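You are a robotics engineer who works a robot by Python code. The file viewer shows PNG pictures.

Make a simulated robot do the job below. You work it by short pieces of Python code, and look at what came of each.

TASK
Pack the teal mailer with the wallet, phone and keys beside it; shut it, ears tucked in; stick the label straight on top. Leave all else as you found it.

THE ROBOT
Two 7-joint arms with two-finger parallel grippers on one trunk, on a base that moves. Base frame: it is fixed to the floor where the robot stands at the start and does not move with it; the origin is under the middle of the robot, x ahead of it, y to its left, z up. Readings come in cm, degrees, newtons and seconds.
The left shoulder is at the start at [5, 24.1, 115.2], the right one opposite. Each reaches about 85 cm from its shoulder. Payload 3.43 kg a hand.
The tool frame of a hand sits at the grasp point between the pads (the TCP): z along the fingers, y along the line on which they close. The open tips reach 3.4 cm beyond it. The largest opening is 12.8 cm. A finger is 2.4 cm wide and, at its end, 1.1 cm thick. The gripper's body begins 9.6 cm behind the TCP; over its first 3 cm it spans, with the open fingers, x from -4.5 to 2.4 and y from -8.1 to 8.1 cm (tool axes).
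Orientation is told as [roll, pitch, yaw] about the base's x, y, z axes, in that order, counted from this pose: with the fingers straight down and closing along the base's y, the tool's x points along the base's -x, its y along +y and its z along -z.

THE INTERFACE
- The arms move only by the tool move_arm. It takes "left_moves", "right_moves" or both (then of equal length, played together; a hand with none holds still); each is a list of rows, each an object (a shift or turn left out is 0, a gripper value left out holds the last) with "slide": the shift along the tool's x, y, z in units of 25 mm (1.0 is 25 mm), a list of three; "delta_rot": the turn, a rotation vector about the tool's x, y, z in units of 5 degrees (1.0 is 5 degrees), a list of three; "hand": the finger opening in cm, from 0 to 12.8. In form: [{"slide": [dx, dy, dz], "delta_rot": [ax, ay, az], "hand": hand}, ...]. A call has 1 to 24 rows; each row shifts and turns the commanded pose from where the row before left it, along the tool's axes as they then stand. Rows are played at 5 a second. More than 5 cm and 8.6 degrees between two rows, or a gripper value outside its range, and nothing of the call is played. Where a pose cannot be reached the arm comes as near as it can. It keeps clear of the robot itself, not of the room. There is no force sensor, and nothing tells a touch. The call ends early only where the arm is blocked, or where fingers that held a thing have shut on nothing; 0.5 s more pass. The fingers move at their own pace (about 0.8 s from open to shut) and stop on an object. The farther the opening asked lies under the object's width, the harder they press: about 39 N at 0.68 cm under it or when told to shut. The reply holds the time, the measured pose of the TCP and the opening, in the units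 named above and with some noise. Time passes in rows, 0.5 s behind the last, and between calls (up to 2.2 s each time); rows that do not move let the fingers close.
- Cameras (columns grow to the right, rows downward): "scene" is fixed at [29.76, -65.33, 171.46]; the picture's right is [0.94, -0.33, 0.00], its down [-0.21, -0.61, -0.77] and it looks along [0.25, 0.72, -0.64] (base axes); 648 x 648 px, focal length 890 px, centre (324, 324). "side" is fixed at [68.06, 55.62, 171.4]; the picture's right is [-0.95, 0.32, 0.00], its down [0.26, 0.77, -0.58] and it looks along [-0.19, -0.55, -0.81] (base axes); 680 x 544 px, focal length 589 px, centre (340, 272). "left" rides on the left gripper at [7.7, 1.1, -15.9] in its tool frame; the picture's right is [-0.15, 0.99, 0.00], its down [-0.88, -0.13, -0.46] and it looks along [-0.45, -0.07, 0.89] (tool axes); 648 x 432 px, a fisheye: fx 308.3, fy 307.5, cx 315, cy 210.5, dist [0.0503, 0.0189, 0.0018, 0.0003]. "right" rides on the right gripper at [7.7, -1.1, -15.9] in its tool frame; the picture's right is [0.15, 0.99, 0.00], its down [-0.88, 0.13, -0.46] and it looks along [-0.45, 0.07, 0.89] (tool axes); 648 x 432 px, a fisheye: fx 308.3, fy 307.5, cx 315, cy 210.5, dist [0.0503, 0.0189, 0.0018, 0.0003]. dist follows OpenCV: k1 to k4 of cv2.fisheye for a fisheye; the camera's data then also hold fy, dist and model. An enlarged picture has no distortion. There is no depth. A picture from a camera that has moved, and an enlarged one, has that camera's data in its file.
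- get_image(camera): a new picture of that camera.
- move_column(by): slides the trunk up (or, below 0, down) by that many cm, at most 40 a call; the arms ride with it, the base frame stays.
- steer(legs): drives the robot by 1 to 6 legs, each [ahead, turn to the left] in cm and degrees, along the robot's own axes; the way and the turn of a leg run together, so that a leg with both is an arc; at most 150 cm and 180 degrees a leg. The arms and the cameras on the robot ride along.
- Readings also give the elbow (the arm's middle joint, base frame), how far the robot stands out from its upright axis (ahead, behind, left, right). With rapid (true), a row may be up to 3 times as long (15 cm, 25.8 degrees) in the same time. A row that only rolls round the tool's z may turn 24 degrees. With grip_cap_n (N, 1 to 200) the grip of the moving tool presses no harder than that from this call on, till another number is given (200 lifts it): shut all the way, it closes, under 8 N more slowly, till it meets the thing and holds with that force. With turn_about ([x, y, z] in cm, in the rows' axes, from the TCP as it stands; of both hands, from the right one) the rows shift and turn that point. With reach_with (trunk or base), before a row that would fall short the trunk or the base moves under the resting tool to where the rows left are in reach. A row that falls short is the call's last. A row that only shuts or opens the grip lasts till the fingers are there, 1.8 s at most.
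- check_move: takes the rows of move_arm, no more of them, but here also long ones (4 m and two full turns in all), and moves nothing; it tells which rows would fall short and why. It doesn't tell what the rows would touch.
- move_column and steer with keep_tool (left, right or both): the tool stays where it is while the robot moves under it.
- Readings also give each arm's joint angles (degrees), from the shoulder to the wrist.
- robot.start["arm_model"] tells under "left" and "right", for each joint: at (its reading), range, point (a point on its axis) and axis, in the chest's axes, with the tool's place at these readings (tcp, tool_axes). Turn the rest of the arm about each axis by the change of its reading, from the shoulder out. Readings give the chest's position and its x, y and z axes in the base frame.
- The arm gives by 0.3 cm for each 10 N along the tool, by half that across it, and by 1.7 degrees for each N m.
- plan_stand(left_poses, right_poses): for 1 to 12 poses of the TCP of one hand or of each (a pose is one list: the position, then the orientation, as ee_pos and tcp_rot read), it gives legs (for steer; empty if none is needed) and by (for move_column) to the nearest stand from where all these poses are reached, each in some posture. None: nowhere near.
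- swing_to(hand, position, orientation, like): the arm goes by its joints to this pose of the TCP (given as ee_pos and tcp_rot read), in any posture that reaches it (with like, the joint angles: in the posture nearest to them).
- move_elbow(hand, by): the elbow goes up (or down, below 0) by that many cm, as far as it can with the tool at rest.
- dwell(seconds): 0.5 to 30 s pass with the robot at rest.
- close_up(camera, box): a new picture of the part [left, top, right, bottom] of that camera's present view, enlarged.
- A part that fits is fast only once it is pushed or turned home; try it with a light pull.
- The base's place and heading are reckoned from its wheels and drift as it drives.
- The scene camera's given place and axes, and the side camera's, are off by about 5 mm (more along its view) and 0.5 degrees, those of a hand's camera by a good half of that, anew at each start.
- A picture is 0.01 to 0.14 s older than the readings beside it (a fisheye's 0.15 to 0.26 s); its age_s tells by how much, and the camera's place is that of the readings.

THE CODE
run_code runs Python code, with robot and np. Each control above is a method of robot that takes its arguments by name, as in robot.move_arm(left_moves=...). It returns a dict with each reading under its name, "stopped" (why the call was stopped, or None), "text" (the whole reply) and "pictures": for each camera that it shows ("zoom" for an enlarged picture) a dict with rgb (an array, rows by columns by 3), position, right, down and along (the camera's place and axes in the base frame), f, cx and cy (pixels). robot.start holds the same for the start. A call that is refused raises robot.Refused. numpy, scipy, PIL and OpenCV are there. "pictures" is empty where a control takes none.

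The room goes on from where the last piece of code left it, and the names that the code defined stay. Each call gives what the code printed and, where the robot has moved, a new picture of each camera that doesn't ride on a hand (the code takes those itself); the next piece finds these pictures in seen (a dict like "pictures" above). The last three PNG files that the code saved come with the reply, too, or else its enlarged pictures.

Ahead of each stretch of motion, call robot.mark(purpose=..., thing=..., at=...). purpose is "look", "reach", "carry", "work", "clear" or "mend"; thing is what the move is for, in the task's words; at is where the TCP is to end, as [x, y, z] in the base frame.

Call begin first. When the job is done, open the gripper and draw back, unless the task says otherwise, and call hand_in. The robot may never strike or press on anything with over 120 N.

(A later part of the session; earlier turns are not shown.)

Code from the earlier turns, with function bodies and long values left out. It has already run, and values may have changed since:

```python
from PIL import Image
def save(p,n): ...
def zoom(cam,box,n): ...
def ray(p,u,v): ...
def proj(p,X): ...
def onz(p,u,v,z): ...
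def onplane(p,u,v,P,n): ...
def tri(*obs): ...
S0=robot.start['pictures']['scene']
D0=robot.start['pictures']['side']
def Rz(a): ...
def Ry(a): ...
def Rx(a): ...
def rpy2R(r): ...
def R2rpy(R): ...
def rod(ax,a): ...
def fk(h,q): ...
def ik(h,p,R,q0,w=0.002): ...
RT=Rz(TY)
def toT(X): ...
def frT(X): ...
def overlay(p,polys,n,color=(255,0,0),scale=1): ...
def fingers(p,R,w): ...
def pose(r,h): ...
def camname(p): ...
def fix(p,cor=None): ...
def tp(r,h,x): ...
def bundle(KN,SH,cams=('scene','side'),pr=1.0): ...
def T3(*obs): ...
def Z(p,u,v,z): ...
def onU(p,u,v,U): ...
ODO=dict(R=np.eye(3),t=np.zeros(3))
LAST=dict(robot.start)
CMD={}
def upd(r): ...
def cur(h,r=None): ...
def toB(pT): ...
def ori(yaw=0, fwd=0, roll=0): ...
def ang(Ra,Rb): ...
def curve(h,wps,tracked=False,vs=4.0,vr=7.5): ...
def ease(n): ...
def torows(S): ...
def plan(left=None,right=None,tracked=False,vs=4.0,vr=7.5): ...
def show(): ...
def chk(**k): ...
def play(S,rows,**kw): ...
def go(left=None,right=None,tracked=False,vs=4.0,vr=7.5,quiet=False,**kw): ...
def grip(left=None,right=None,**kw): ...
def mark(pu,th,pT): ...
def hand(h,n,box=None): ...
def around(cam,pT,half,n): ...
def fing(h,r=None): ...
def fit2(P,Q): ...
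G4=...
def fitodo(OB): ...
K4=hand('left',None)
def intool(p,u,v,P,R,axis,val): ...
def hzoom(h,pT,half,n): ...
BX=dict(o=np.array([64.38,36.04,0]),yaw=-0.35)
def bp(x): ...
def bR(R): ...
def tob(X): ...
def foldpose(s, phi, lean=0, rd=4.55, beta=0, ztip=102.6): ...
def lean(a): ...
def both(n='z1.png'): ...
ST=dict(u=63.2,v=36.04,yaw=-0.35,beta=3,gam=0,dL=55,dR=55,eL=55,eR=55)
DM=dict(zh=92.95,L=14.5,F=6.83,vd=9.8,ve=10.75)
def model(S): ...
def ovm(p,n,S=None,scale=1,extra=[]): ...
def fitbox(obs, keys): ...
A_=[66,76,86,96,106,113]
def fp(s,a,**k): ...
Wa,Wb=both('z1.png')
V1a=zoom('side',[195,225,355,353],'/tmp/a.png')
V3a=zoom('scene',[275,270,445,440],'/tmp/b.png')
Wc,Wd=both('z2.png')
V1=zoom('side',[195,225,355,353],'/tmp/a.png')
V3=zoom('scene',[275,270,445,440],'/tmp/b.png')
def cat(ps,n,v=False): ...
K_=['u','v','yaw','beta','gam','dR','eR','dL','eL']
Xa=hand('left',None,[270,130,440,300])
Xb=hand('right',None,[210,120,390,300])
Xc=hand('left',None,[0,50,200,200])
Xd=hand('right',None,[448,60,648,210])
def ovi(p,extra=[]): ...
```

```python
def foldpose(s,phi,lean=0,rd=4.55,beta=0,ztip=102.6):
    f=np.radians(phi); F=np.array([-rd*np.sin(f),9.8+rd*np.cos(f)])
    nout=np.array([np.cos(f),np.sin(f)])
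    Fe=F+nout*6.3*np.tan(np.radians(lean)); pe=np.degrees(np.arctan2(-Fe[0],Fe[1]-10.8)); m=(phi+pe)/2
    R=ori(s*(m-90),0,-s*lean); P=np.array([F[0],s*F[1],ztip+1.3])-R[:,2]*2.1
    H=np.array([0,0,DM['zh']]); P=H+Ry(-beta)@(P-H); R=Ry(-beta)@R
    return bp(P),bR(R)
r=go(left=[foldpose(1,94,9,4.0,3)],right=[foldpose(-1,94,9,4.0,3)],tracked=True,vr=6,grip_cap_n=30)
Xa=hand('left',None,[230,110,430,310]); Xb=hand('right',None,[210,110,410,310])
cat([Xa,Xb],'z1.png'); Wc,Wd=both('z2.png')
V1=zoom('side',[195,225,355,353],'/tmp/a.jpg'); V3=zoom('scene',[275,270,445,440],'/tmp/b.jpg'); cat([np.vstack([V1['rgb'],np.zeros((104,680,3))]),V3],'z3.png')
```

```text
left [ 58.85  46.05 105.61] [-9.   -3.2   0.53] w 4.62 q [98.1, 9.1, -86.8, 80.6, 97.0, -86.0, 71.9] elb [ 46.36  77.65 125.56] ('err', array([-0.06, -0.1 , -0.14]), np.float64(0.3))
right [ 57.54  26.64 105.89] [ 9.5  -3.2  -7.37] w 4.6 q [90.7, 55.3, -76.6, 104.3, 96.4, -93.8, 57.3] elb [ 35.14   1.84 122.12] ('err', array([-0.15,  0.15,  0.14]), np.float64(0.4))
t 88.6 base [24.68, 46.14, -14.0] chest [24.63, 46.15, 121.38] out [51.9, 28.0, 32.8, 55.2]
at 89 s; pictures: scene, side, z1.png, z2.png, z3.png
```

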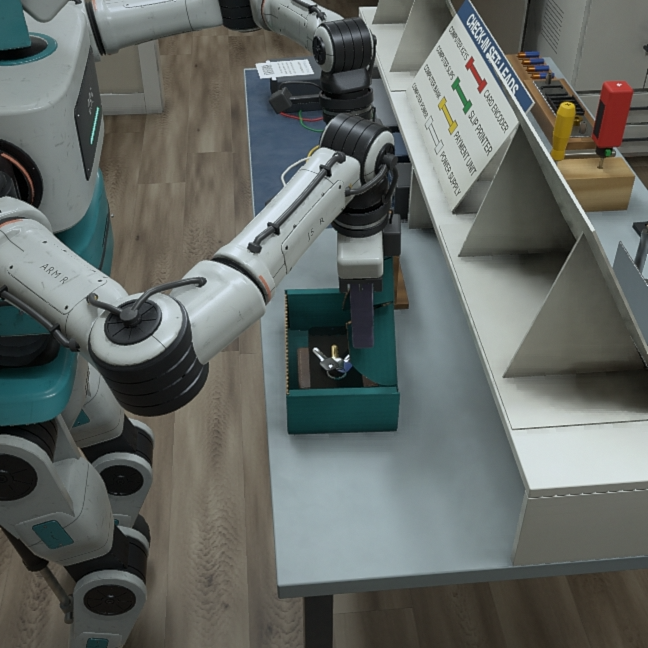

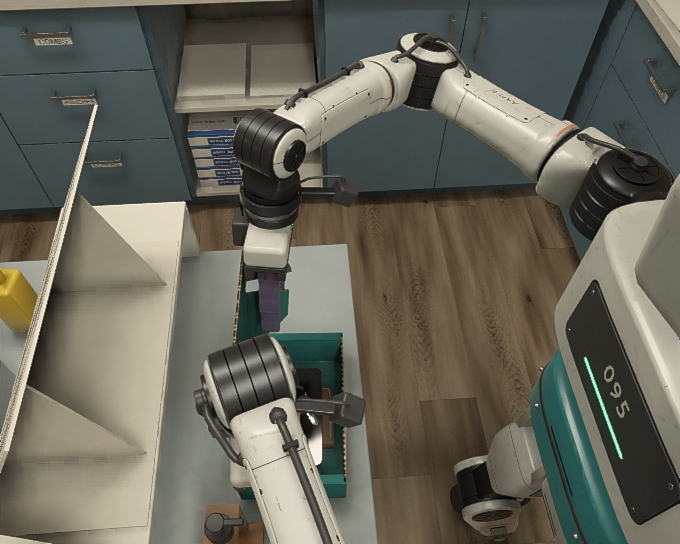

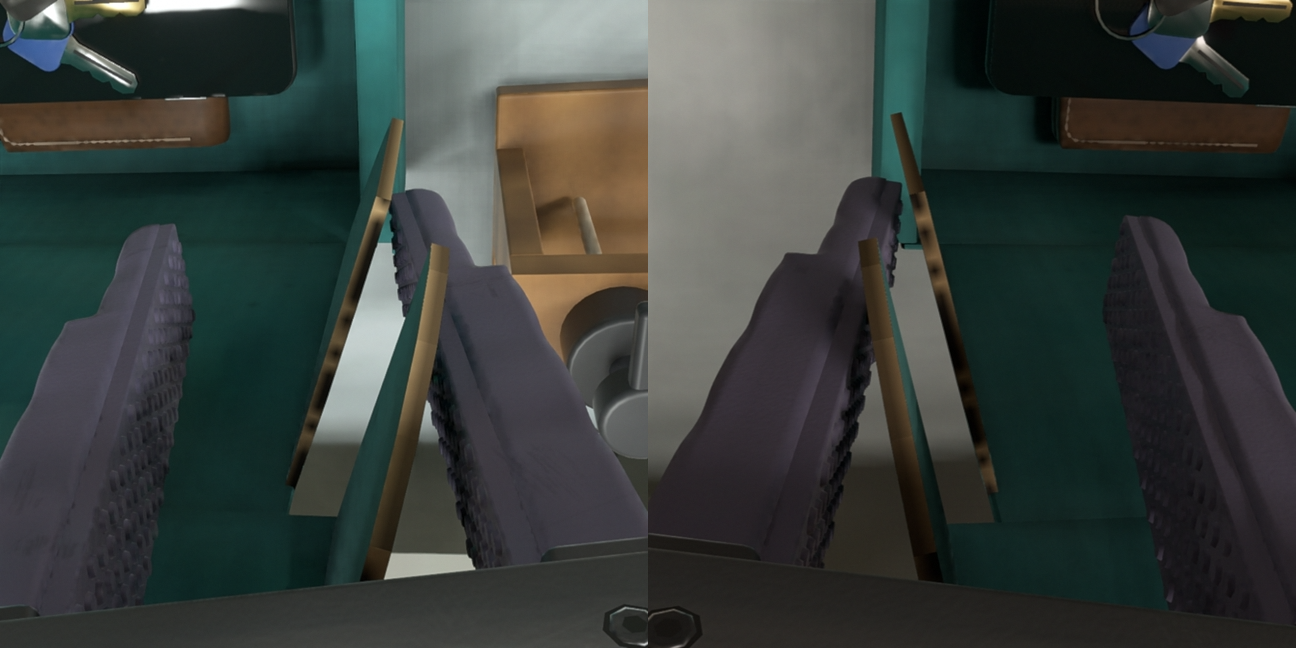

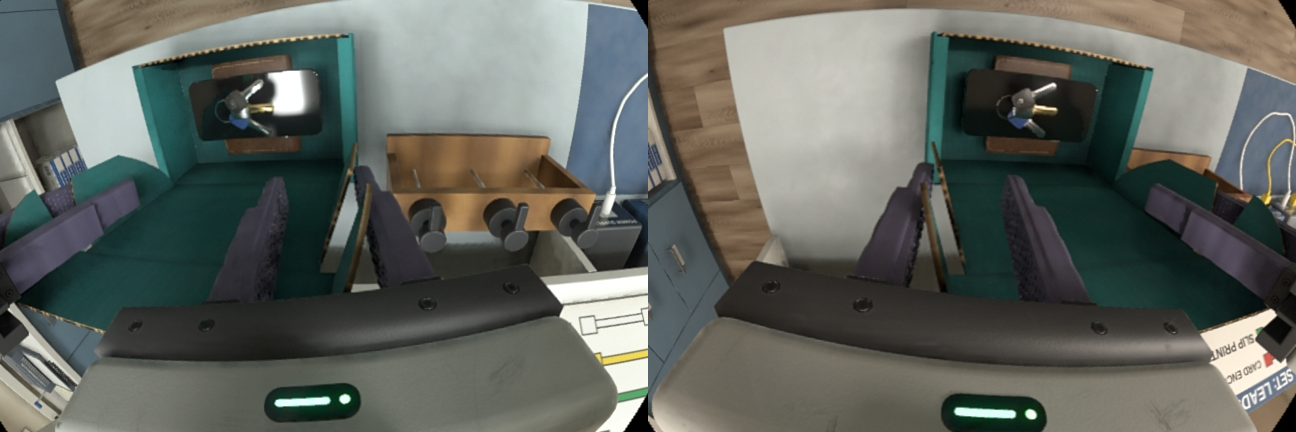

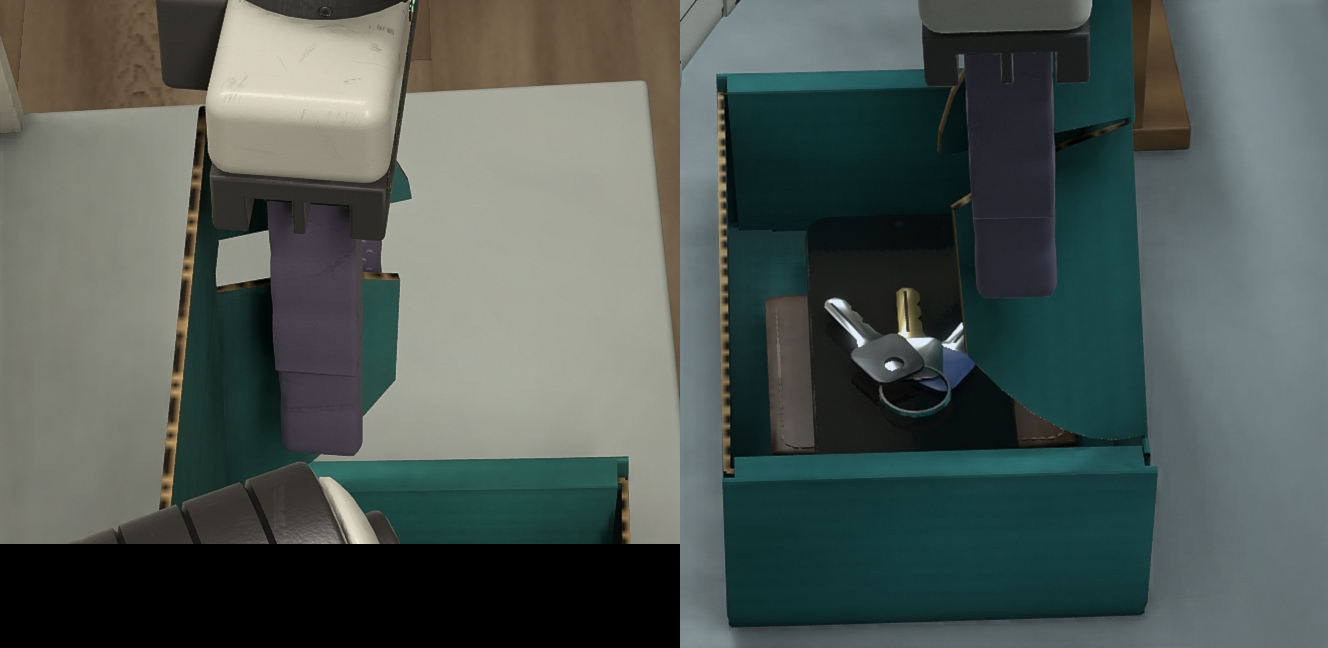

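```python
DUST=[(0,.15),(1.05,.35),(2.05,.85),(3.05,1.65),(4.0,2.75),(5.0,4.2),(5.95,6.0),(5.95,12.25),(0,13.72)]
EAR=[(0,.45),(6.25,.85),(5.7,2.7),(5.05,4.05),(4.05,5.2),(1.7,6.2),(0,6.55)]
fitbox([(V1,628,457,'wallR',1),(V3,724-680,482,'wallR',1),(V3,1157-680,469,'wallR',2),(V3,718-680,75,'wallL',1),(V1,203,108,'flap',2),(V1,166,500,'flap',(1,2)),(V1,399,277,'dustR',7),(V3,952-680,208,'dustR',7),(V3,938-680,151,'earR',1),(V1,411,197,'earR',1),(V3,1130-680,121,'dustR',8),
(Wc,353,34,'wallL',1),(Wc,132,67,'wallR',1),(Wd,932-648,33,'wallR',1),(Wd,1154-648,68,'wallL',1),(Xa,397,119,'dustL',6),(Xa,384,199,'dustL',7),(Xa,440,245,'earL',1),(Xa,380,549,'earL',4),(Xb,896-648,113,'dustR',6),(Xb,920-648,193,'dustR',7),(Xb,868-648,240,'earR',1),(Xb,924-648,553,'earR',4)],K_)
M=model(ST)
for h,n in(('left','L'),('right','R')):
    p,R=cur(h)
    for k,i,j in(('dust',8,7),('ear',0,1)):
        a=R.T@(M[k+n][i]-p); b=R.T@(M[k+n][j]-p); t=(1.2-a[0])/(b[0]-a[0]); print(h,k,a+t*(b-a))
    a=R.T@(M['dust'+n][8]-p); b=R.T@(M['dust'+n][7]-p); c=R.T@(M['dust'+n][6]-p); nn_=np.cross(b-a,c-a); print(' dust at tip corner y',(nn_@a-nn_[0]*1.2-nn_[2]*3.4)/nn_[1])
Bs=[10,20,30,40,50,60,70]
chk(left=[foldpose(1,94,9,4.0,b) for b in Bs],right=[foldpose(-1,94,9,4.0,b) for b in Bs],tracked=True)
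```

```text
{'u': 62.91, 'v': 36.16, 'yaw': -3.29, 'beta': 5.48, 'gam': -1.38, 'dL': 71.59, 'dR': 74.59, 'eL': 71.21, 'eR': 74.19} [0.08, 0.1, 0.15, 0.1, 0.1, 0.06, 0.03, 0.09, 0.03, 0.17, 0.08, 0.47, 0.3, 0.4, 0.11, 0.05, 0.04, 0.05, 0.09, 0.02, 0.03, 0.05, 0.19]
left dust [1.2  1.89 0.32]
left ear [ 1.2   2.42 -2.69]
 dust at tip corner y 2.4116664981378335
right dust [ 1.2  -1.56  0.68]
right ear [ 1.2  -2.05 -2.36]
 dust at tip corner y -2.0307381075824287
10 rows: right hand would fall short: row 5, 6, 7, 8, 9, 10 (row 5: joint 4 at its end (1 is at the shoulder); short by 0.9 cm and 3.0 degrees; no clear posture reaches the last pose from here; it does with the base -10.0 cm ahead and 0.0 to the left; it does with the tool turned by [-5.0, 3.0, -14.0] degrees about the base axes; with reach_with the robot looks for a place from which the rows are in reach)
at 89 s; pictures: scene, side
```

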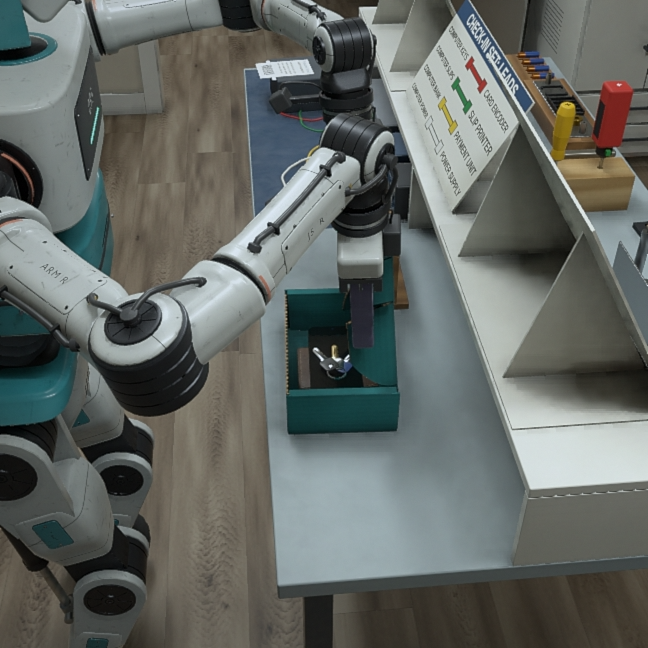

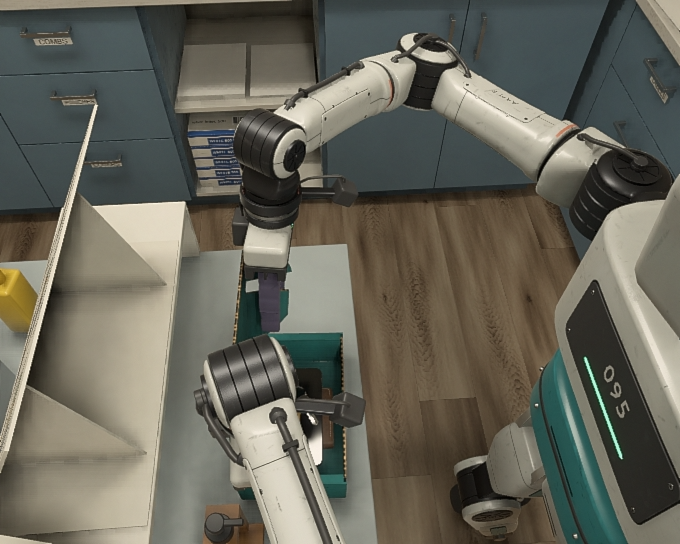

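```python
def arc(h,c,axis,angs):
    p,R=CMD[h]; out=[]
    for a in angs:
        Q=rod(np.array(axis,float),np.radians(a)); out.append((c+Q@(p-c),Q@R))
    return out
mark('work',"mailer's lid",foldpose(1,94,9,4.0,22)[0])
grip(left=0,right=0,grip_cap_n=24); show()
Xa=hand('left',None,[230,110,430,310]); Xb=hand('right',None,[210,110,410,310]); cat([ovi(Xa),ovi(Xb)],'z1.png')
Wc,Wd=both('z2.png'); cat([ovi(Wc),ovi(Wd)],'z2.png')
V1=zoom('side',[195,225,355,353],'/tmp/a.jpg'); V3=zoom('scene',[275,270,445,440],'/tmp/b.jpg'); cat([np.vstack([ovi(V1),np.zeros((104,680,3))]),ovi(V3)],'z3.png')
```

```text
grip 0.88 0.85 None
left [ 58.84  46.25 105.62] [-8.   -3.    0.23] w 0.88 q [98.4, 8.3, -87.1, 79.6, 97.1, -87.0, 71.6] elb [ 46.22  77.36 125.86] ('err', array([-0.07,  0.1 , -0.13]), np.float64(1.2))
right [ 57.54  26.61 105.87] [ 8.   -3.   -7.17] w 0.85 q [91.2, 54.4, -77.0, 104.0, 95.9, -95.0, 57.7] elb [ 35.66   2.05 121.97] ('err', array([-0.15,  0.12,  0.12]), np.float64(1.2))
t 90.8 base [24.68, 46.14, -14.0] chest [24.64, 46.15, 121.38] out [52.0, 28.0, 32.4, 54.9]
at 91 s; pictures: scene, side, z1.png, z2.png, z3.png
```

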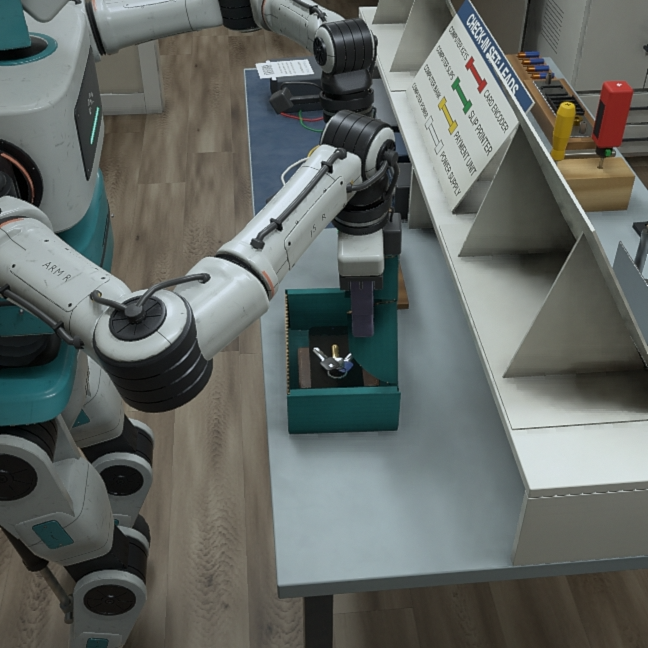

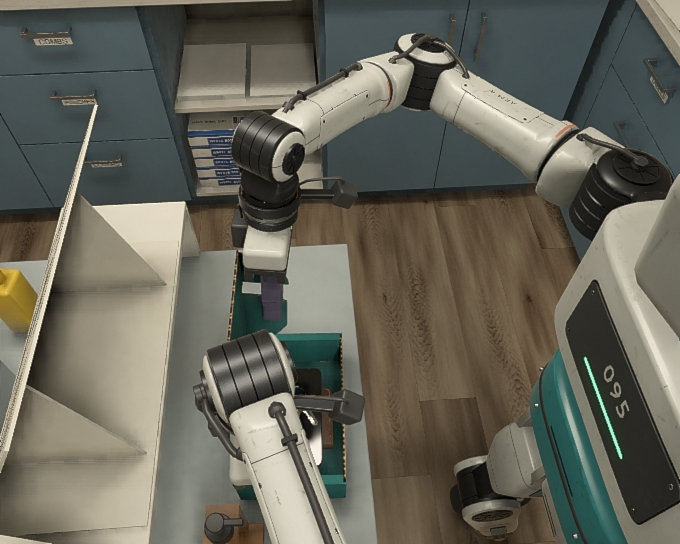

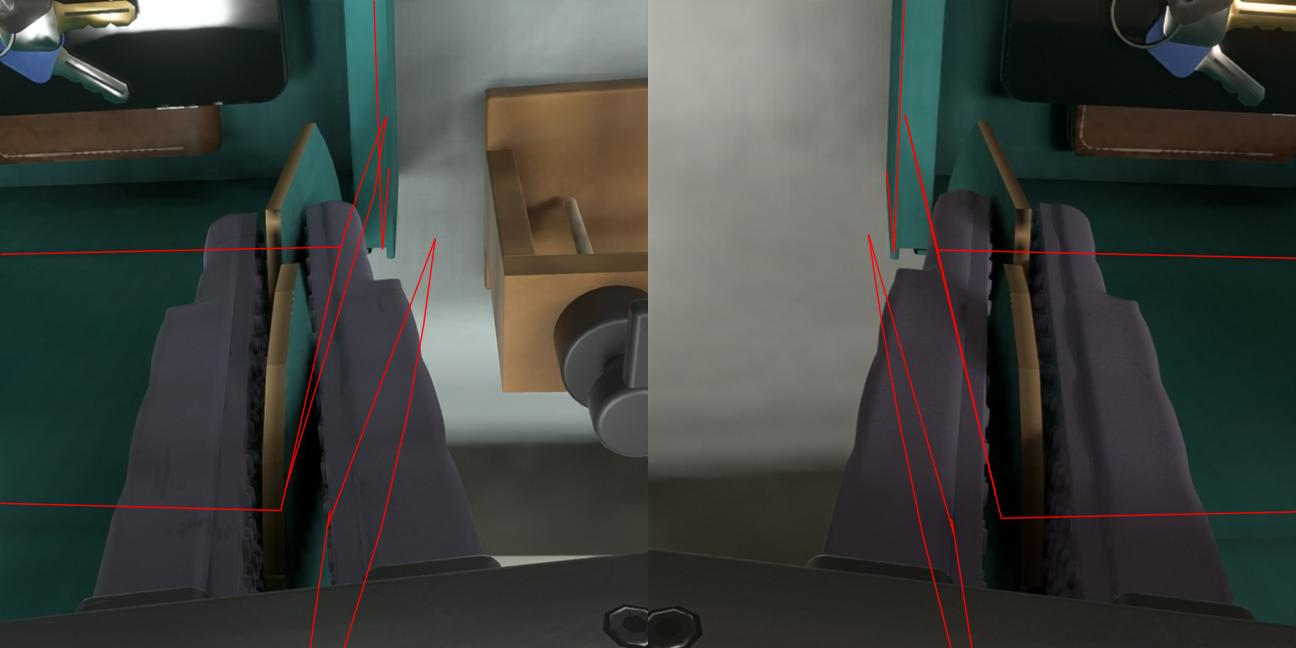

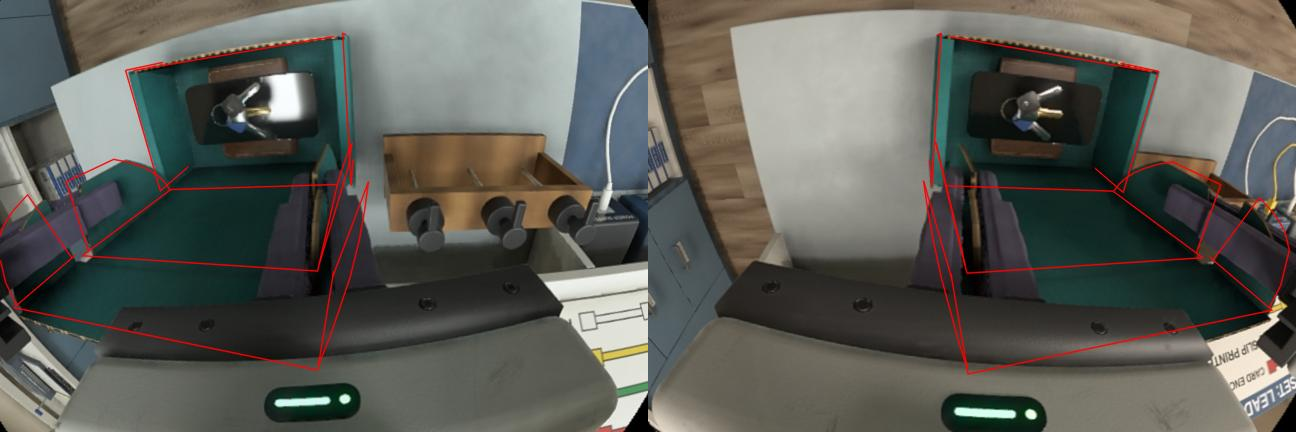

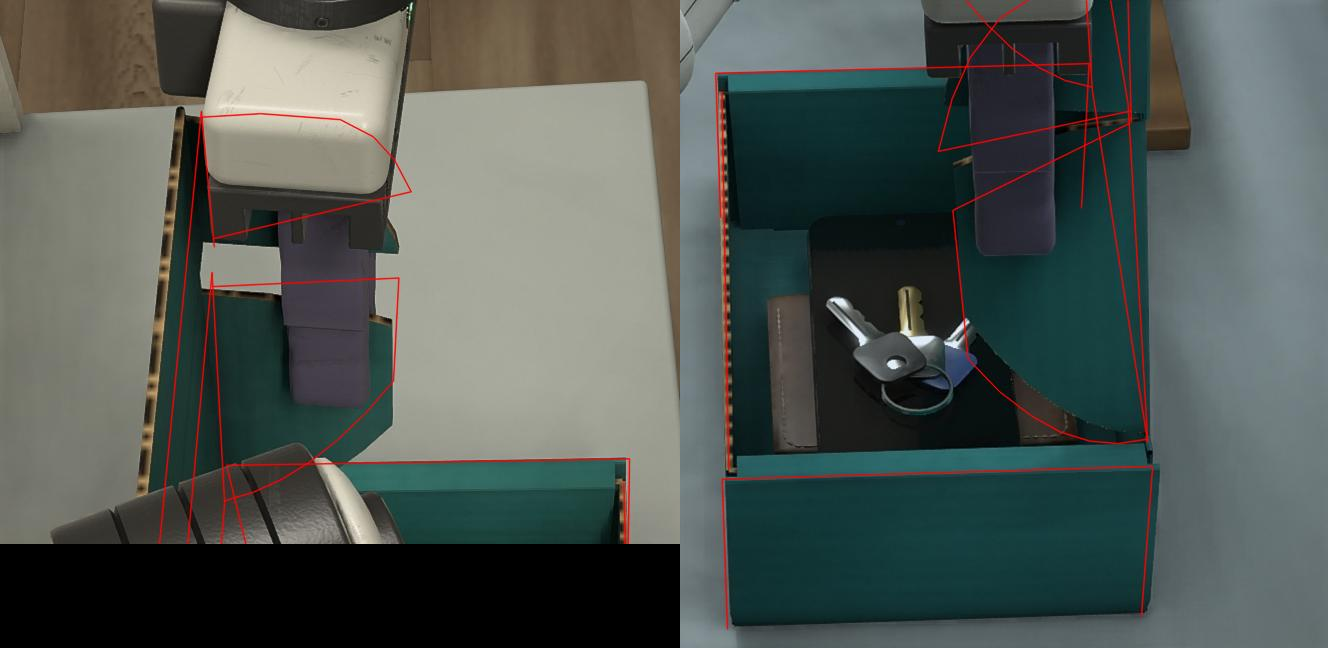

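```python
ST.update(u=63.05,v=36.1,beta=3.6,gam=-1.5,dL=95,dR=95,eL=97,eR=97); BX['o']=np.array([63.05,36.1,0])
Hc=bp([0,0,DM['zh']]); Hax=bR(np.eye(3))@[0,-1,0]
A_=[5,10,15,20]
r=go(left=arc('left',Hc,Hax,A_),right=arc('right',Hc,Hax,A_),tracked=True,vr=4)
ST['beta']+=20
def look():
    global Wc,Wd,V1,V3
    Wc,Wd=both('z2.png'); cat([ovi(Wc),ovi(Wd)],'z2.png')
    V1=around('side',bp([-10,0,96]),115,'/tmp/a.jpg'); V3=around('scene',bp([-11,-5,96]),105,'/tmp/b.jpg'); cat([np.vstack([ovi(V1),np.zeros((104,680,3))]),ovi(V3)],'z3.png')
look()
```

```text
left [ 54.74  46.35 103.33] [ -8.7  -23.4    0.63] w 0.82 q [101.3, 13.5, -94.3, 108.8, 75.7, -78.6, 96.6] elb [ 45.61  79.76 127.31] ('err', array([-0.08, -0.03, -0.04]), np.float64(1.9))
right [ 53.44  27.01 103.42] [  9.2  -23.3   -7.97] w 0.77 q [87.8, 68.1, -79.4, 132.8, 75.9, -81.1, 71.6] elb [ 29.84  -1.67 121.27] ('err', array([-0.17,  0.28,  0.08]), np.float64(1.7))
t 92.6 base [24.68, 46.14, -14.0] chest [24.62, 46.16, 121.33] out [46.4, 28.0, 34.5, 58.3]
at 93 s; pictures: scene, side, z2.png, z3.png
```

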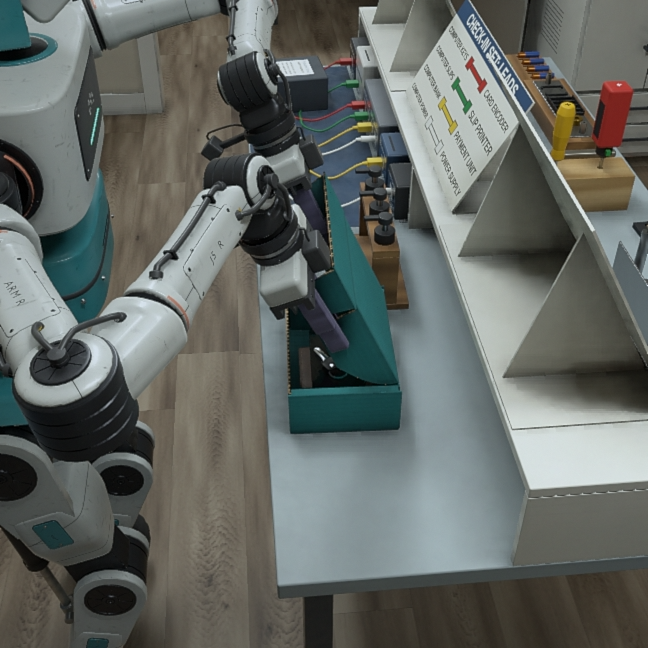

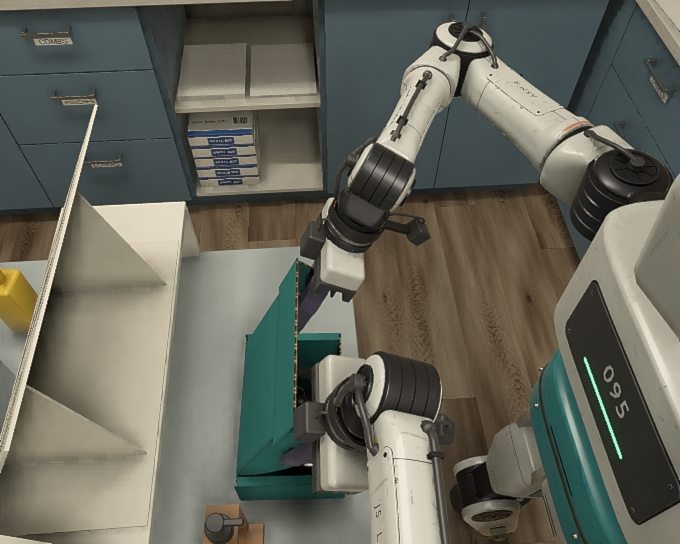

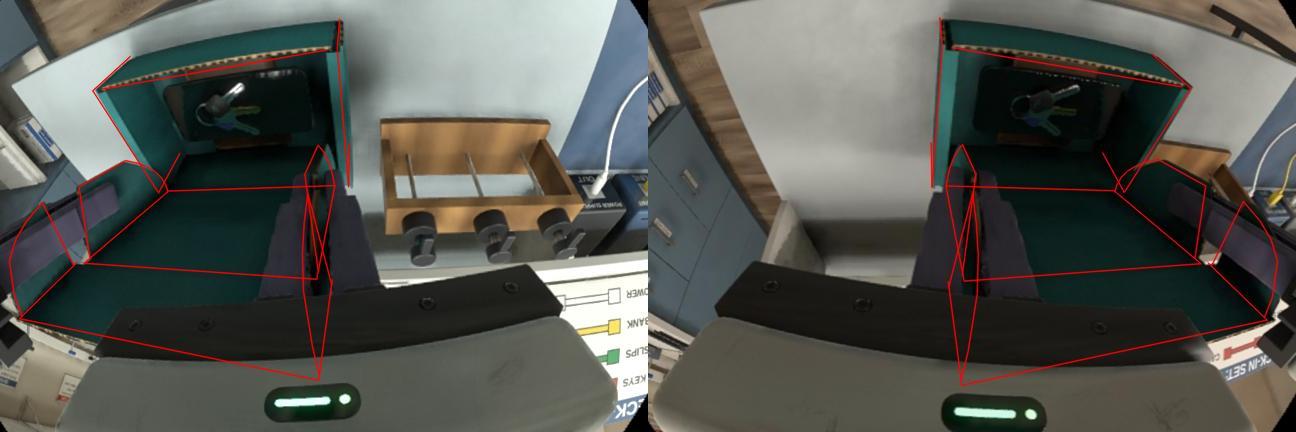

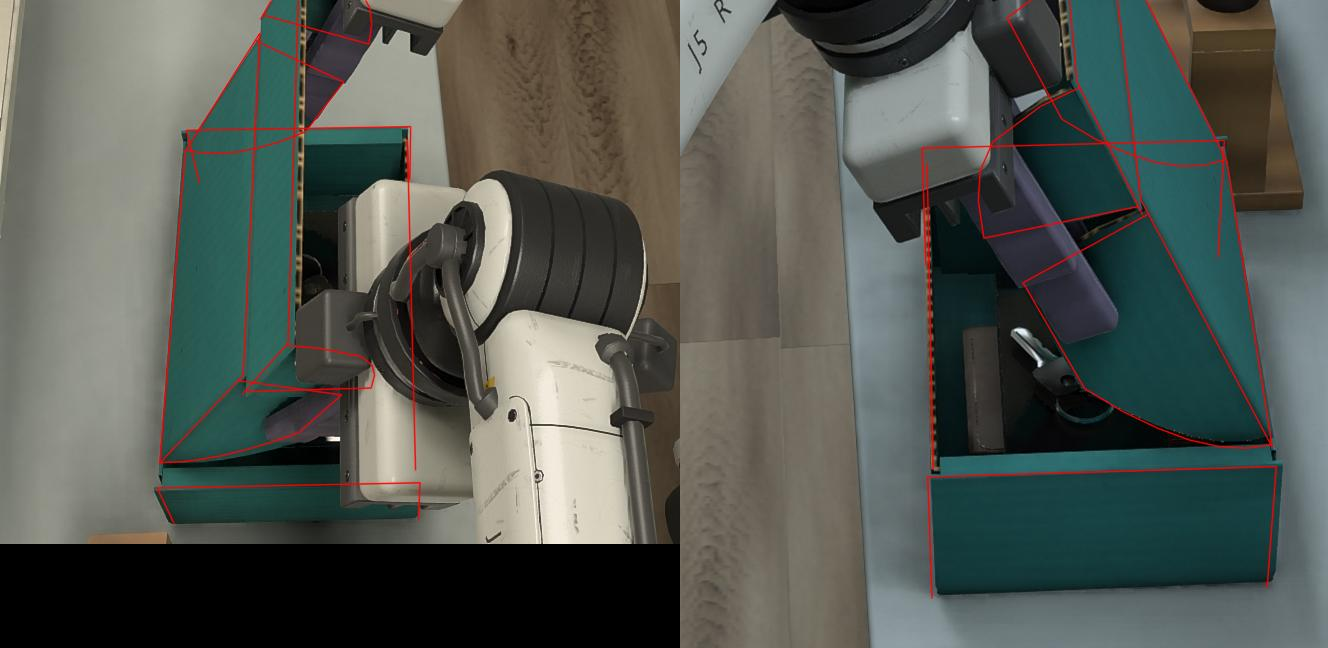

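```python
def earpose(s,beta,gam=0,dl=22,r=4.2,st=2.6,dv=0):
    H=np.array([0,0,DM['zh']]); RL=Ry(-beta); RF=RL@Ry(-gam); C=H+RL@[0,0,DM['L']]
    R=ori(0,-dl); P=np.array([-r,s*(DM['ve']+dv),st])-R[:,2]*3.4
    return bp(C+RF@P),bR(RF@R)
def chestT():
    return toT(ODO['R']@np.array(LAST['chest position'])+ODO['t']),RT.T@ODO['R']@np.array(LAST['chest axes']).T
def simik(h,poses,back=0,dz=0):
    c,Rc=chestT(); c=c+Rc@[-back,0,dz]; q=np.array(LAST[h+'_joint angles'],float)
    for p,R in [x[:2] for x in poses]:
        q,e=ik(h,Rc.T@(np.array(p)-c),Rc.T@R,q); pts=fk(h,q)[2]
        print(h,np.round(p,1),'e%.2f'%e,q.round(0),'elb',pts[3].round(0),'wr',pts[5].round(0))
for s,h in((1,'left'),(-1,'right')):
    simik(h,arc(h,Hc,Hax,[0,15,30])+[earpose(s,54),earpose(s,72),earpose(s,90),earpose(s,90,12),earpose(s,90,26)],15)
print(chestT()[0])
print('body', T3((S0,104,140),(D0,577,285)), [onplane(fix(S0),u,v,frT([0,40,0]),frT([0,1,0]))@RT for u,v in[(100,180),(108,300),(75,400)]])
```

```text
left [ 54.8  46.4 103.4] e0.00 [ 96.   9. -93.  75.  79. -71.  67.] elb [36. 27.  3.] wr [50.  0.  3.]
left [ 52.4  46.5 100.7] e0.00 [ 93.  14. -97.  95.  54. -68.  88.] elb [36. 30.  1.] wr [42.  1. -2.]
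left [50.8 46.6 97.6] e0.00 [  86.   15. -104.  105.   26.  -72.  104.] elb [35. 30. -3.] wr [ 36.   1. -10.]
left [ 45.6  47.9 102.5] e0.00 [ 93.  11. -91. 103.  61. -88.  89.] elb [36. 28.  2.] wr [37. -2.  1.]
left [43.5 48.  96.4] e0.00 [  85.    9. -105.  114.   31.  -91.  108.] elb [36. 27. -3.] wr [ 29.  -1. -10.]
left [43.4 48.  90. ] e0.00 [  76.    3. -122.  107.    3.  -97.  122.] elb [35. 24. -9.] wr [ 26.  -1. -22.]
left [44.2 48.  88.9] e0.00 [  71.   -1. -130.   99.   -8. -102.  127.] elb [ 34.  22. -11.] wr [ 25.  -1. -28.]
left [45.3 47.9 87.8] e0.00 [  65.   -6. -137.   84.  -18. -106.  133.] elb [ 32.  19. -14.] wr [ 26.  -1. -35.]
right [ 53.6  26.7 103.3] e0.00 [ 87.  51. -80.  98.  77. -76.  53.] elb [ 26. -47.  -1.] wr [ 48. -27.   3.]
right [ 51.2  26.9 100.7] e0.00 [ 79.  60. -82. 116.  55. -64.  67.] elb [ 22. -50.  -3.] wr [ 40. -26.  -2.]
right [49.6 27.  97.5] e0.00 [ 66.  65. -84. 126.  21. -57.  84.] elb [ 19. -51.  -6.] wr [ 35. -26. -10.]
right [ 44.4  26.4 102.5] e0.00 [ 81.  60. -77. 127.  59. -85.  70.] elb [ 22. -50.  -2.] wr [ 36. -23.   1.]
right [42.3 26.5 96.4] e0.00 [ 65.  64. -87. 139.  18. -78.  87.] elb [ 19. -51.  -6.] wr [ 28. -23. -10.]
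right [42.2 26.5 90. ] e0.00 [ 49.  60. -99. 130. -27. -77. 105.] elb [ 18. -50. -12.] wr [ 24. -23. -22.]
right [42.9 26.5 88.9] e0.00 [  44.   55. -102.  120.  -46.  -80.  114.] elb [ 18. -48. -14.] wr [ 24. -23. -28.]
right [44.1 26.4 87.8] e0.00 [  40.   48. -104.  105.  -62.  -86.  124.] elb [ 19. -46. -17.] wr [ 24. -23. -35.]
[ 10.98  50.3  121.32]
body (array([ 27.5 ,  39.7 , 123.27]), [1.17, 1.17]) [array([ 27.2 ,  40.  , 117.33]), array([25.43, 40.  , 99.3 ]), array([18.08, 40.  , 81.63])]
at 93 s; pictures: none, as the robot has not moved
```

```python
Dn=seen['side']
for z in(0,5,10): print(z,Z(G4,118,80,z),Z(G4,123,10,z),Z(D0,620,395,z),Z(D0,672,520,z),Z(K4,95,111,z),Z(K4,78,0,z))
print('counter edge',[Z(Dn,680,62,z) for z in(80,85,90,95)])
p=zoom('side',[540,0,680,280],'z1.png')
print('handle',[onU(Dn,657,78,U) for U in(-40,-36)], 'counter',[onU(Dn,680,62,U) for U in(-43,-40,-37)])
```

```text
0 [-46.61  17.12   0.  ] [-45.38  45.64  -0.  ] [-41.44   0.92   0.  ] [-42.58  37.99   0.  ] [-50.88  66.79   0.  ] [-48.52 117.52   0.  ]
5 [-43.2   17.74   5.  ] [-42.02  45.05   5.  ] [-38.7    2.95   5.  ] [-39.81  38.95   5.  ] [-46.76  67.03   5.  ] [-44.49 115.73   5.  ]
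10 [-39.78  18.35  10.  ] [-38.65  44.47  10.  ] [-35.96   4.99  10.  ] [-37.04  39.9   10.  ] [-42.64  67.27  10.  ] [-40.47 113.94  10.  ]
counter edge [array([-45.9 , -55.16,  80.  ]), array([-40.51, -48.25,  85.  ]), array([-35.12, -41.34,  90.  ]), array([-29.73, -34.44,  95.  ])]
handle [array([-40.  , -52.64,  77.29]), array([-36.  , -47.3 ,  81.35])] counter [array([-43.  , -51.44,  82.69]), array([-40.  , -47.6 ,  85.47]), array([-37.  , -43.76,  88.25])]
at 93 s; pictures: z1.png
```

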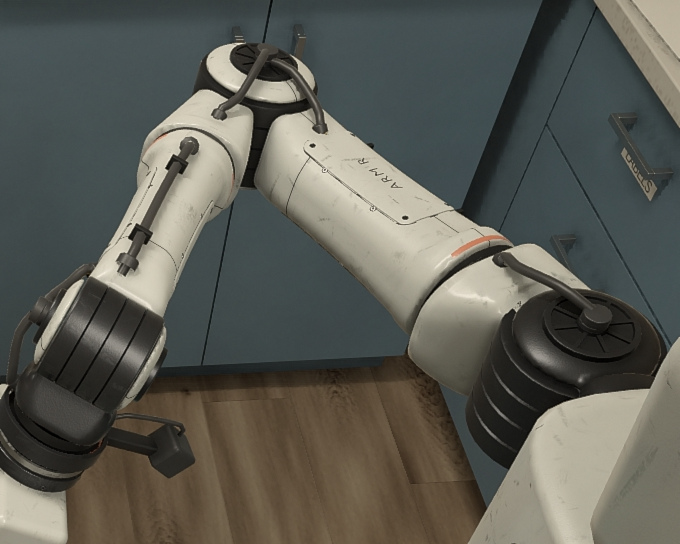

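```python
r=upd(robot.steer(legs=[[-14,0]],keep_tool='both')); print(r['stopped']); show(); look()
cat([np.vstack([ovi(V1,fing('left')+fing('right')),np.zeros((104,680,3))]),ovi(V3,fing('right'))],'z3.png')
```

```text
None
left [ 54.69  46.65 103.34] [ -8.5  -23.1    0.93] w 0.82 q [97.4, 8.1, -94.1, 76.6, 79.1, -72.5, 69.9] elb [ 32.21  77.08 125.12] ('err', array([-0.14,  0.26, -0.03]), np.float64(2.2))
right [ 53.31  26.93 103.38] [  9.1  -23.2   -7.77] w 0.77 q [87.7, 51.5, -80.6, 100.6, 75.7, -77.5, 55.9] elb [ 22.7    3.35 120.98] ('err', array([-0.29,  0.21,  0.04]), np.float64(1.7))
t 96.0 base [10.53, 49.67, -13.8] chest [10.7, 49.73, 121.28] out [60.4, 28.0, 32.5, 53.8]
at 96 s; pictures: scene, side, z2.png, z3.png
```

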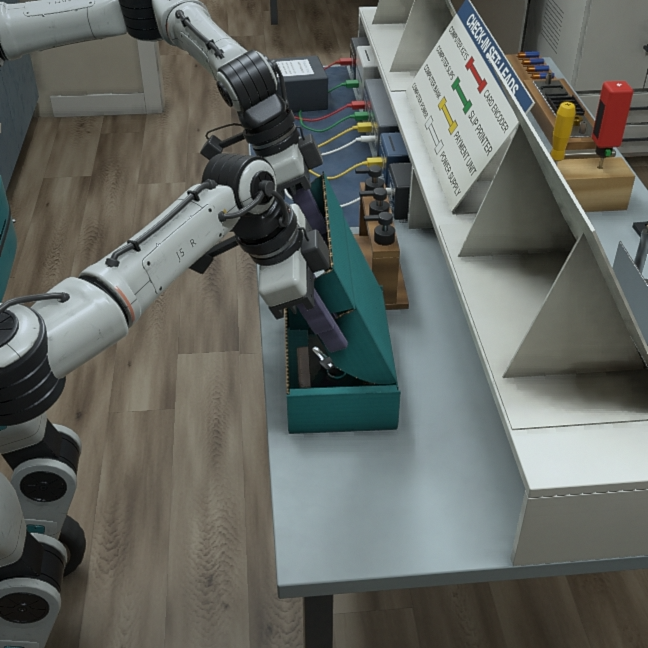

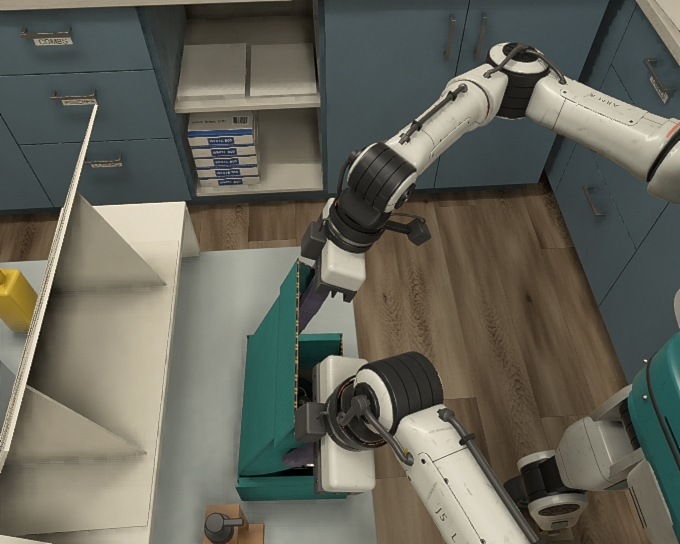

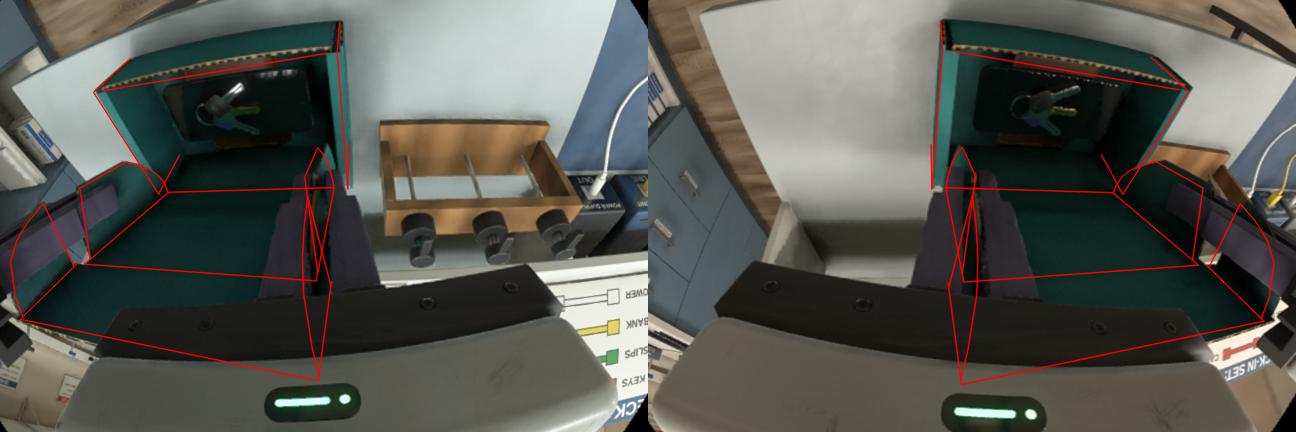

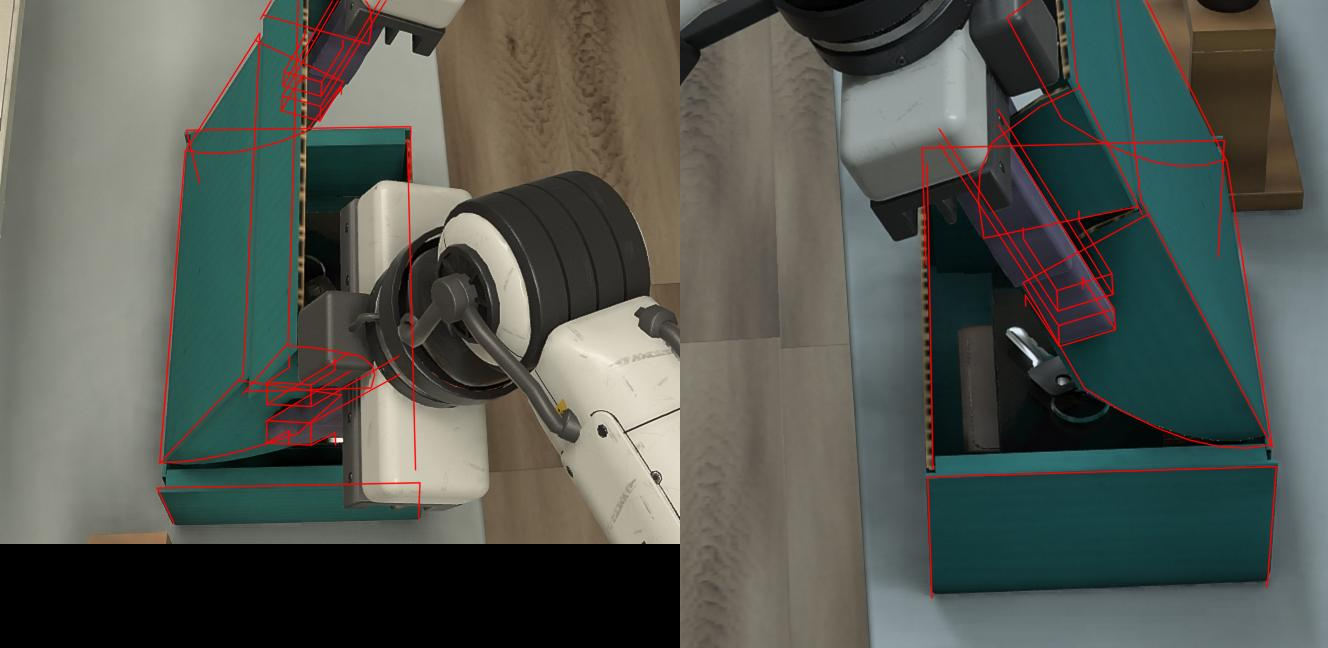

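```python
for h in('left','right'): CMD[h]=cur(h)
ST.update(u=62.95,v=36.2); BX['o']=np.array([62.95,36.2,0])
Hc=bp([0,0,DM['zh']]); A_=[5,10,15,20,26,31.5]
mark('work',"mailer's lid",arc('left',Hc,Hax,A_)[-1][0])
r=go(left=arc('left',Hc,Hax,A_),right=arc('right',Hc,Hax,A_),tracked=True,vr=4)
ST['beta']+=31.5; look()
```

```text
left [50.49 46.76 97.19] [-11.2  -54.4    3.23] w 0.76 q [91.0, 10.8, -110.7, 106.2, 27.2, -74.8, 112.0] elb [ 32.34  78.66 121.16] ('err', array([-0.08, -0.12,  0.  ]), np.float64(1.0))
right [49.14 27.17 97.14] [ 11.4  -54.6   -9.77] w 0.7 q [67.5, 63.7, -88.5, 128.8, 15.2, -63.0, 88.9] elb [ 16.51  -0.62 115.41] ('err', array([-0.08, -0.  ,  0.04]), np.float64(1.3))
t 98.2 base [10.53, 49.67, -13.8] chest [10.73, 49.72, 121.31] out [57.4, 28.0, 34.0, 56.9]
at 98 s; pictures: scene, side, z2.png, z3.png
```

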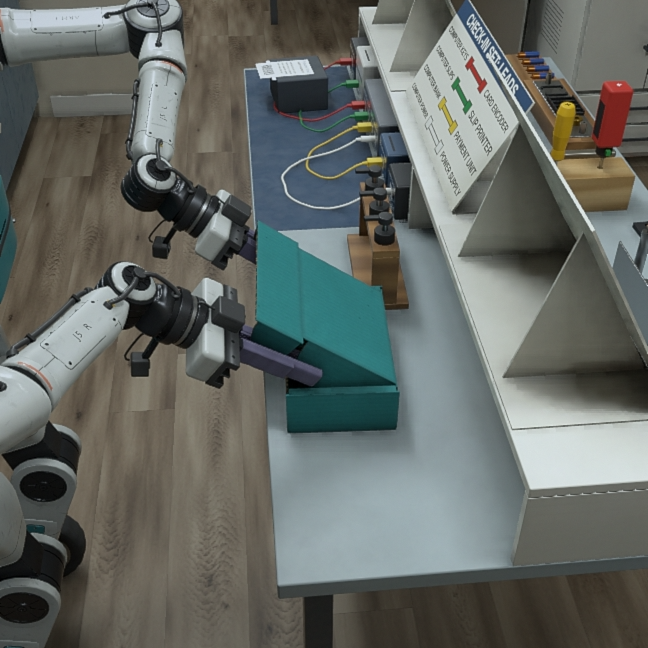

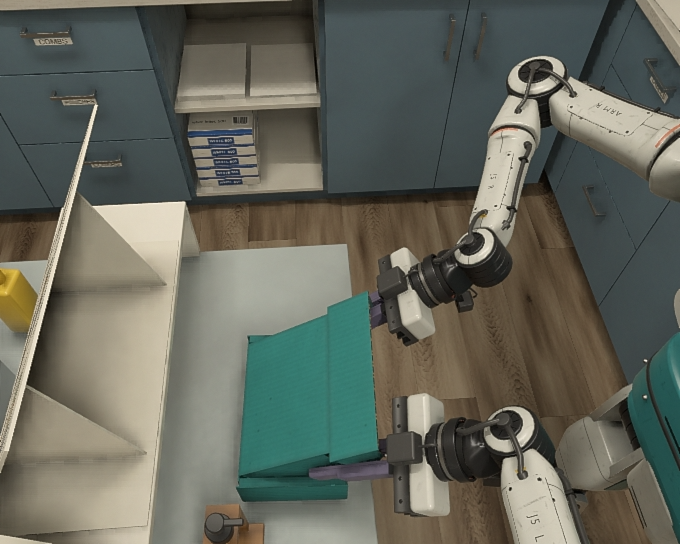

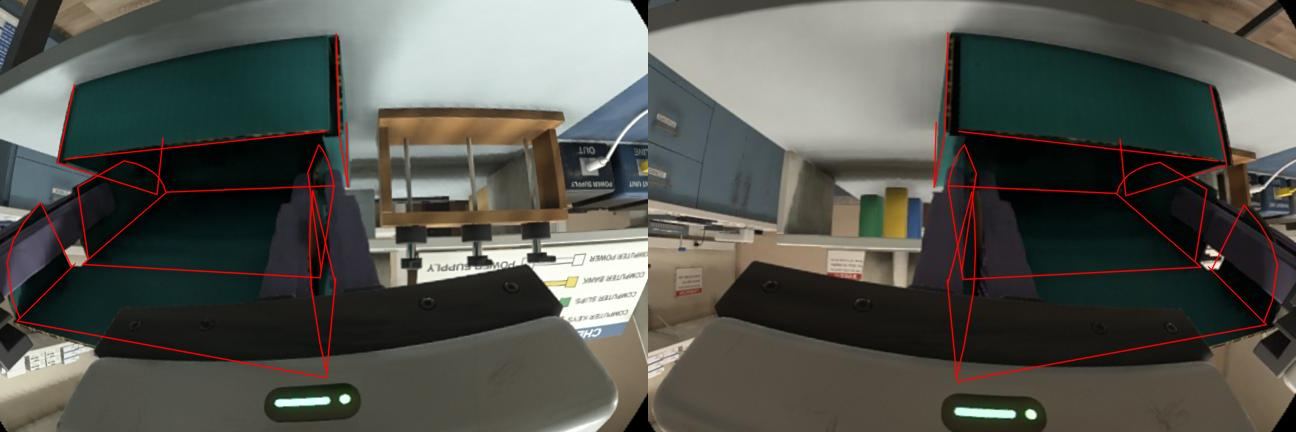

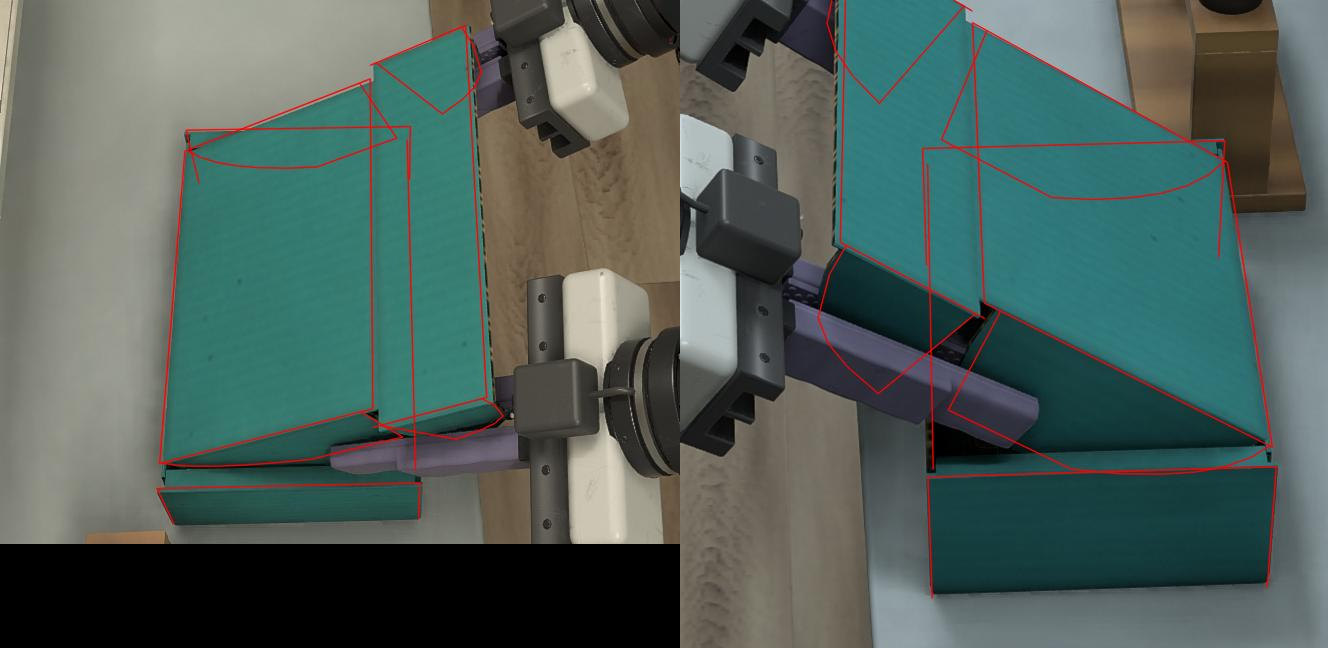

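```python
M=model(ST)
Y1=around('side',M['flap'][0]+[-2,0,0],40,'/tmp/a.jpg'); Y2=around('side',M['flap'][3]+[-2,0,0],40,'/tmp/a.jpg'); cat([Y1,Y2],'z1.png')
Y3=around('scene',M['flap'][3]+[-2,0,0],45,'/tmp/a.jpg'); Y4=around('scene',M['flap'][0]+[-2,0,0],45,'/tmp/a.jpg'); cat([Y3,Y4],'z2.png')
Y5=hand('left',None,[270,20,400,150]); Y6=hand('right',None,[240,20,370,150]); 
def gam_(p,g=.6): return (255*(p['rgb']/255.)**g)
cat([gam_(Y5),gam_(Y6)],'z3.png')
```

```text
at 98 s; pictures: z1.png, z2.png, z3.png
```

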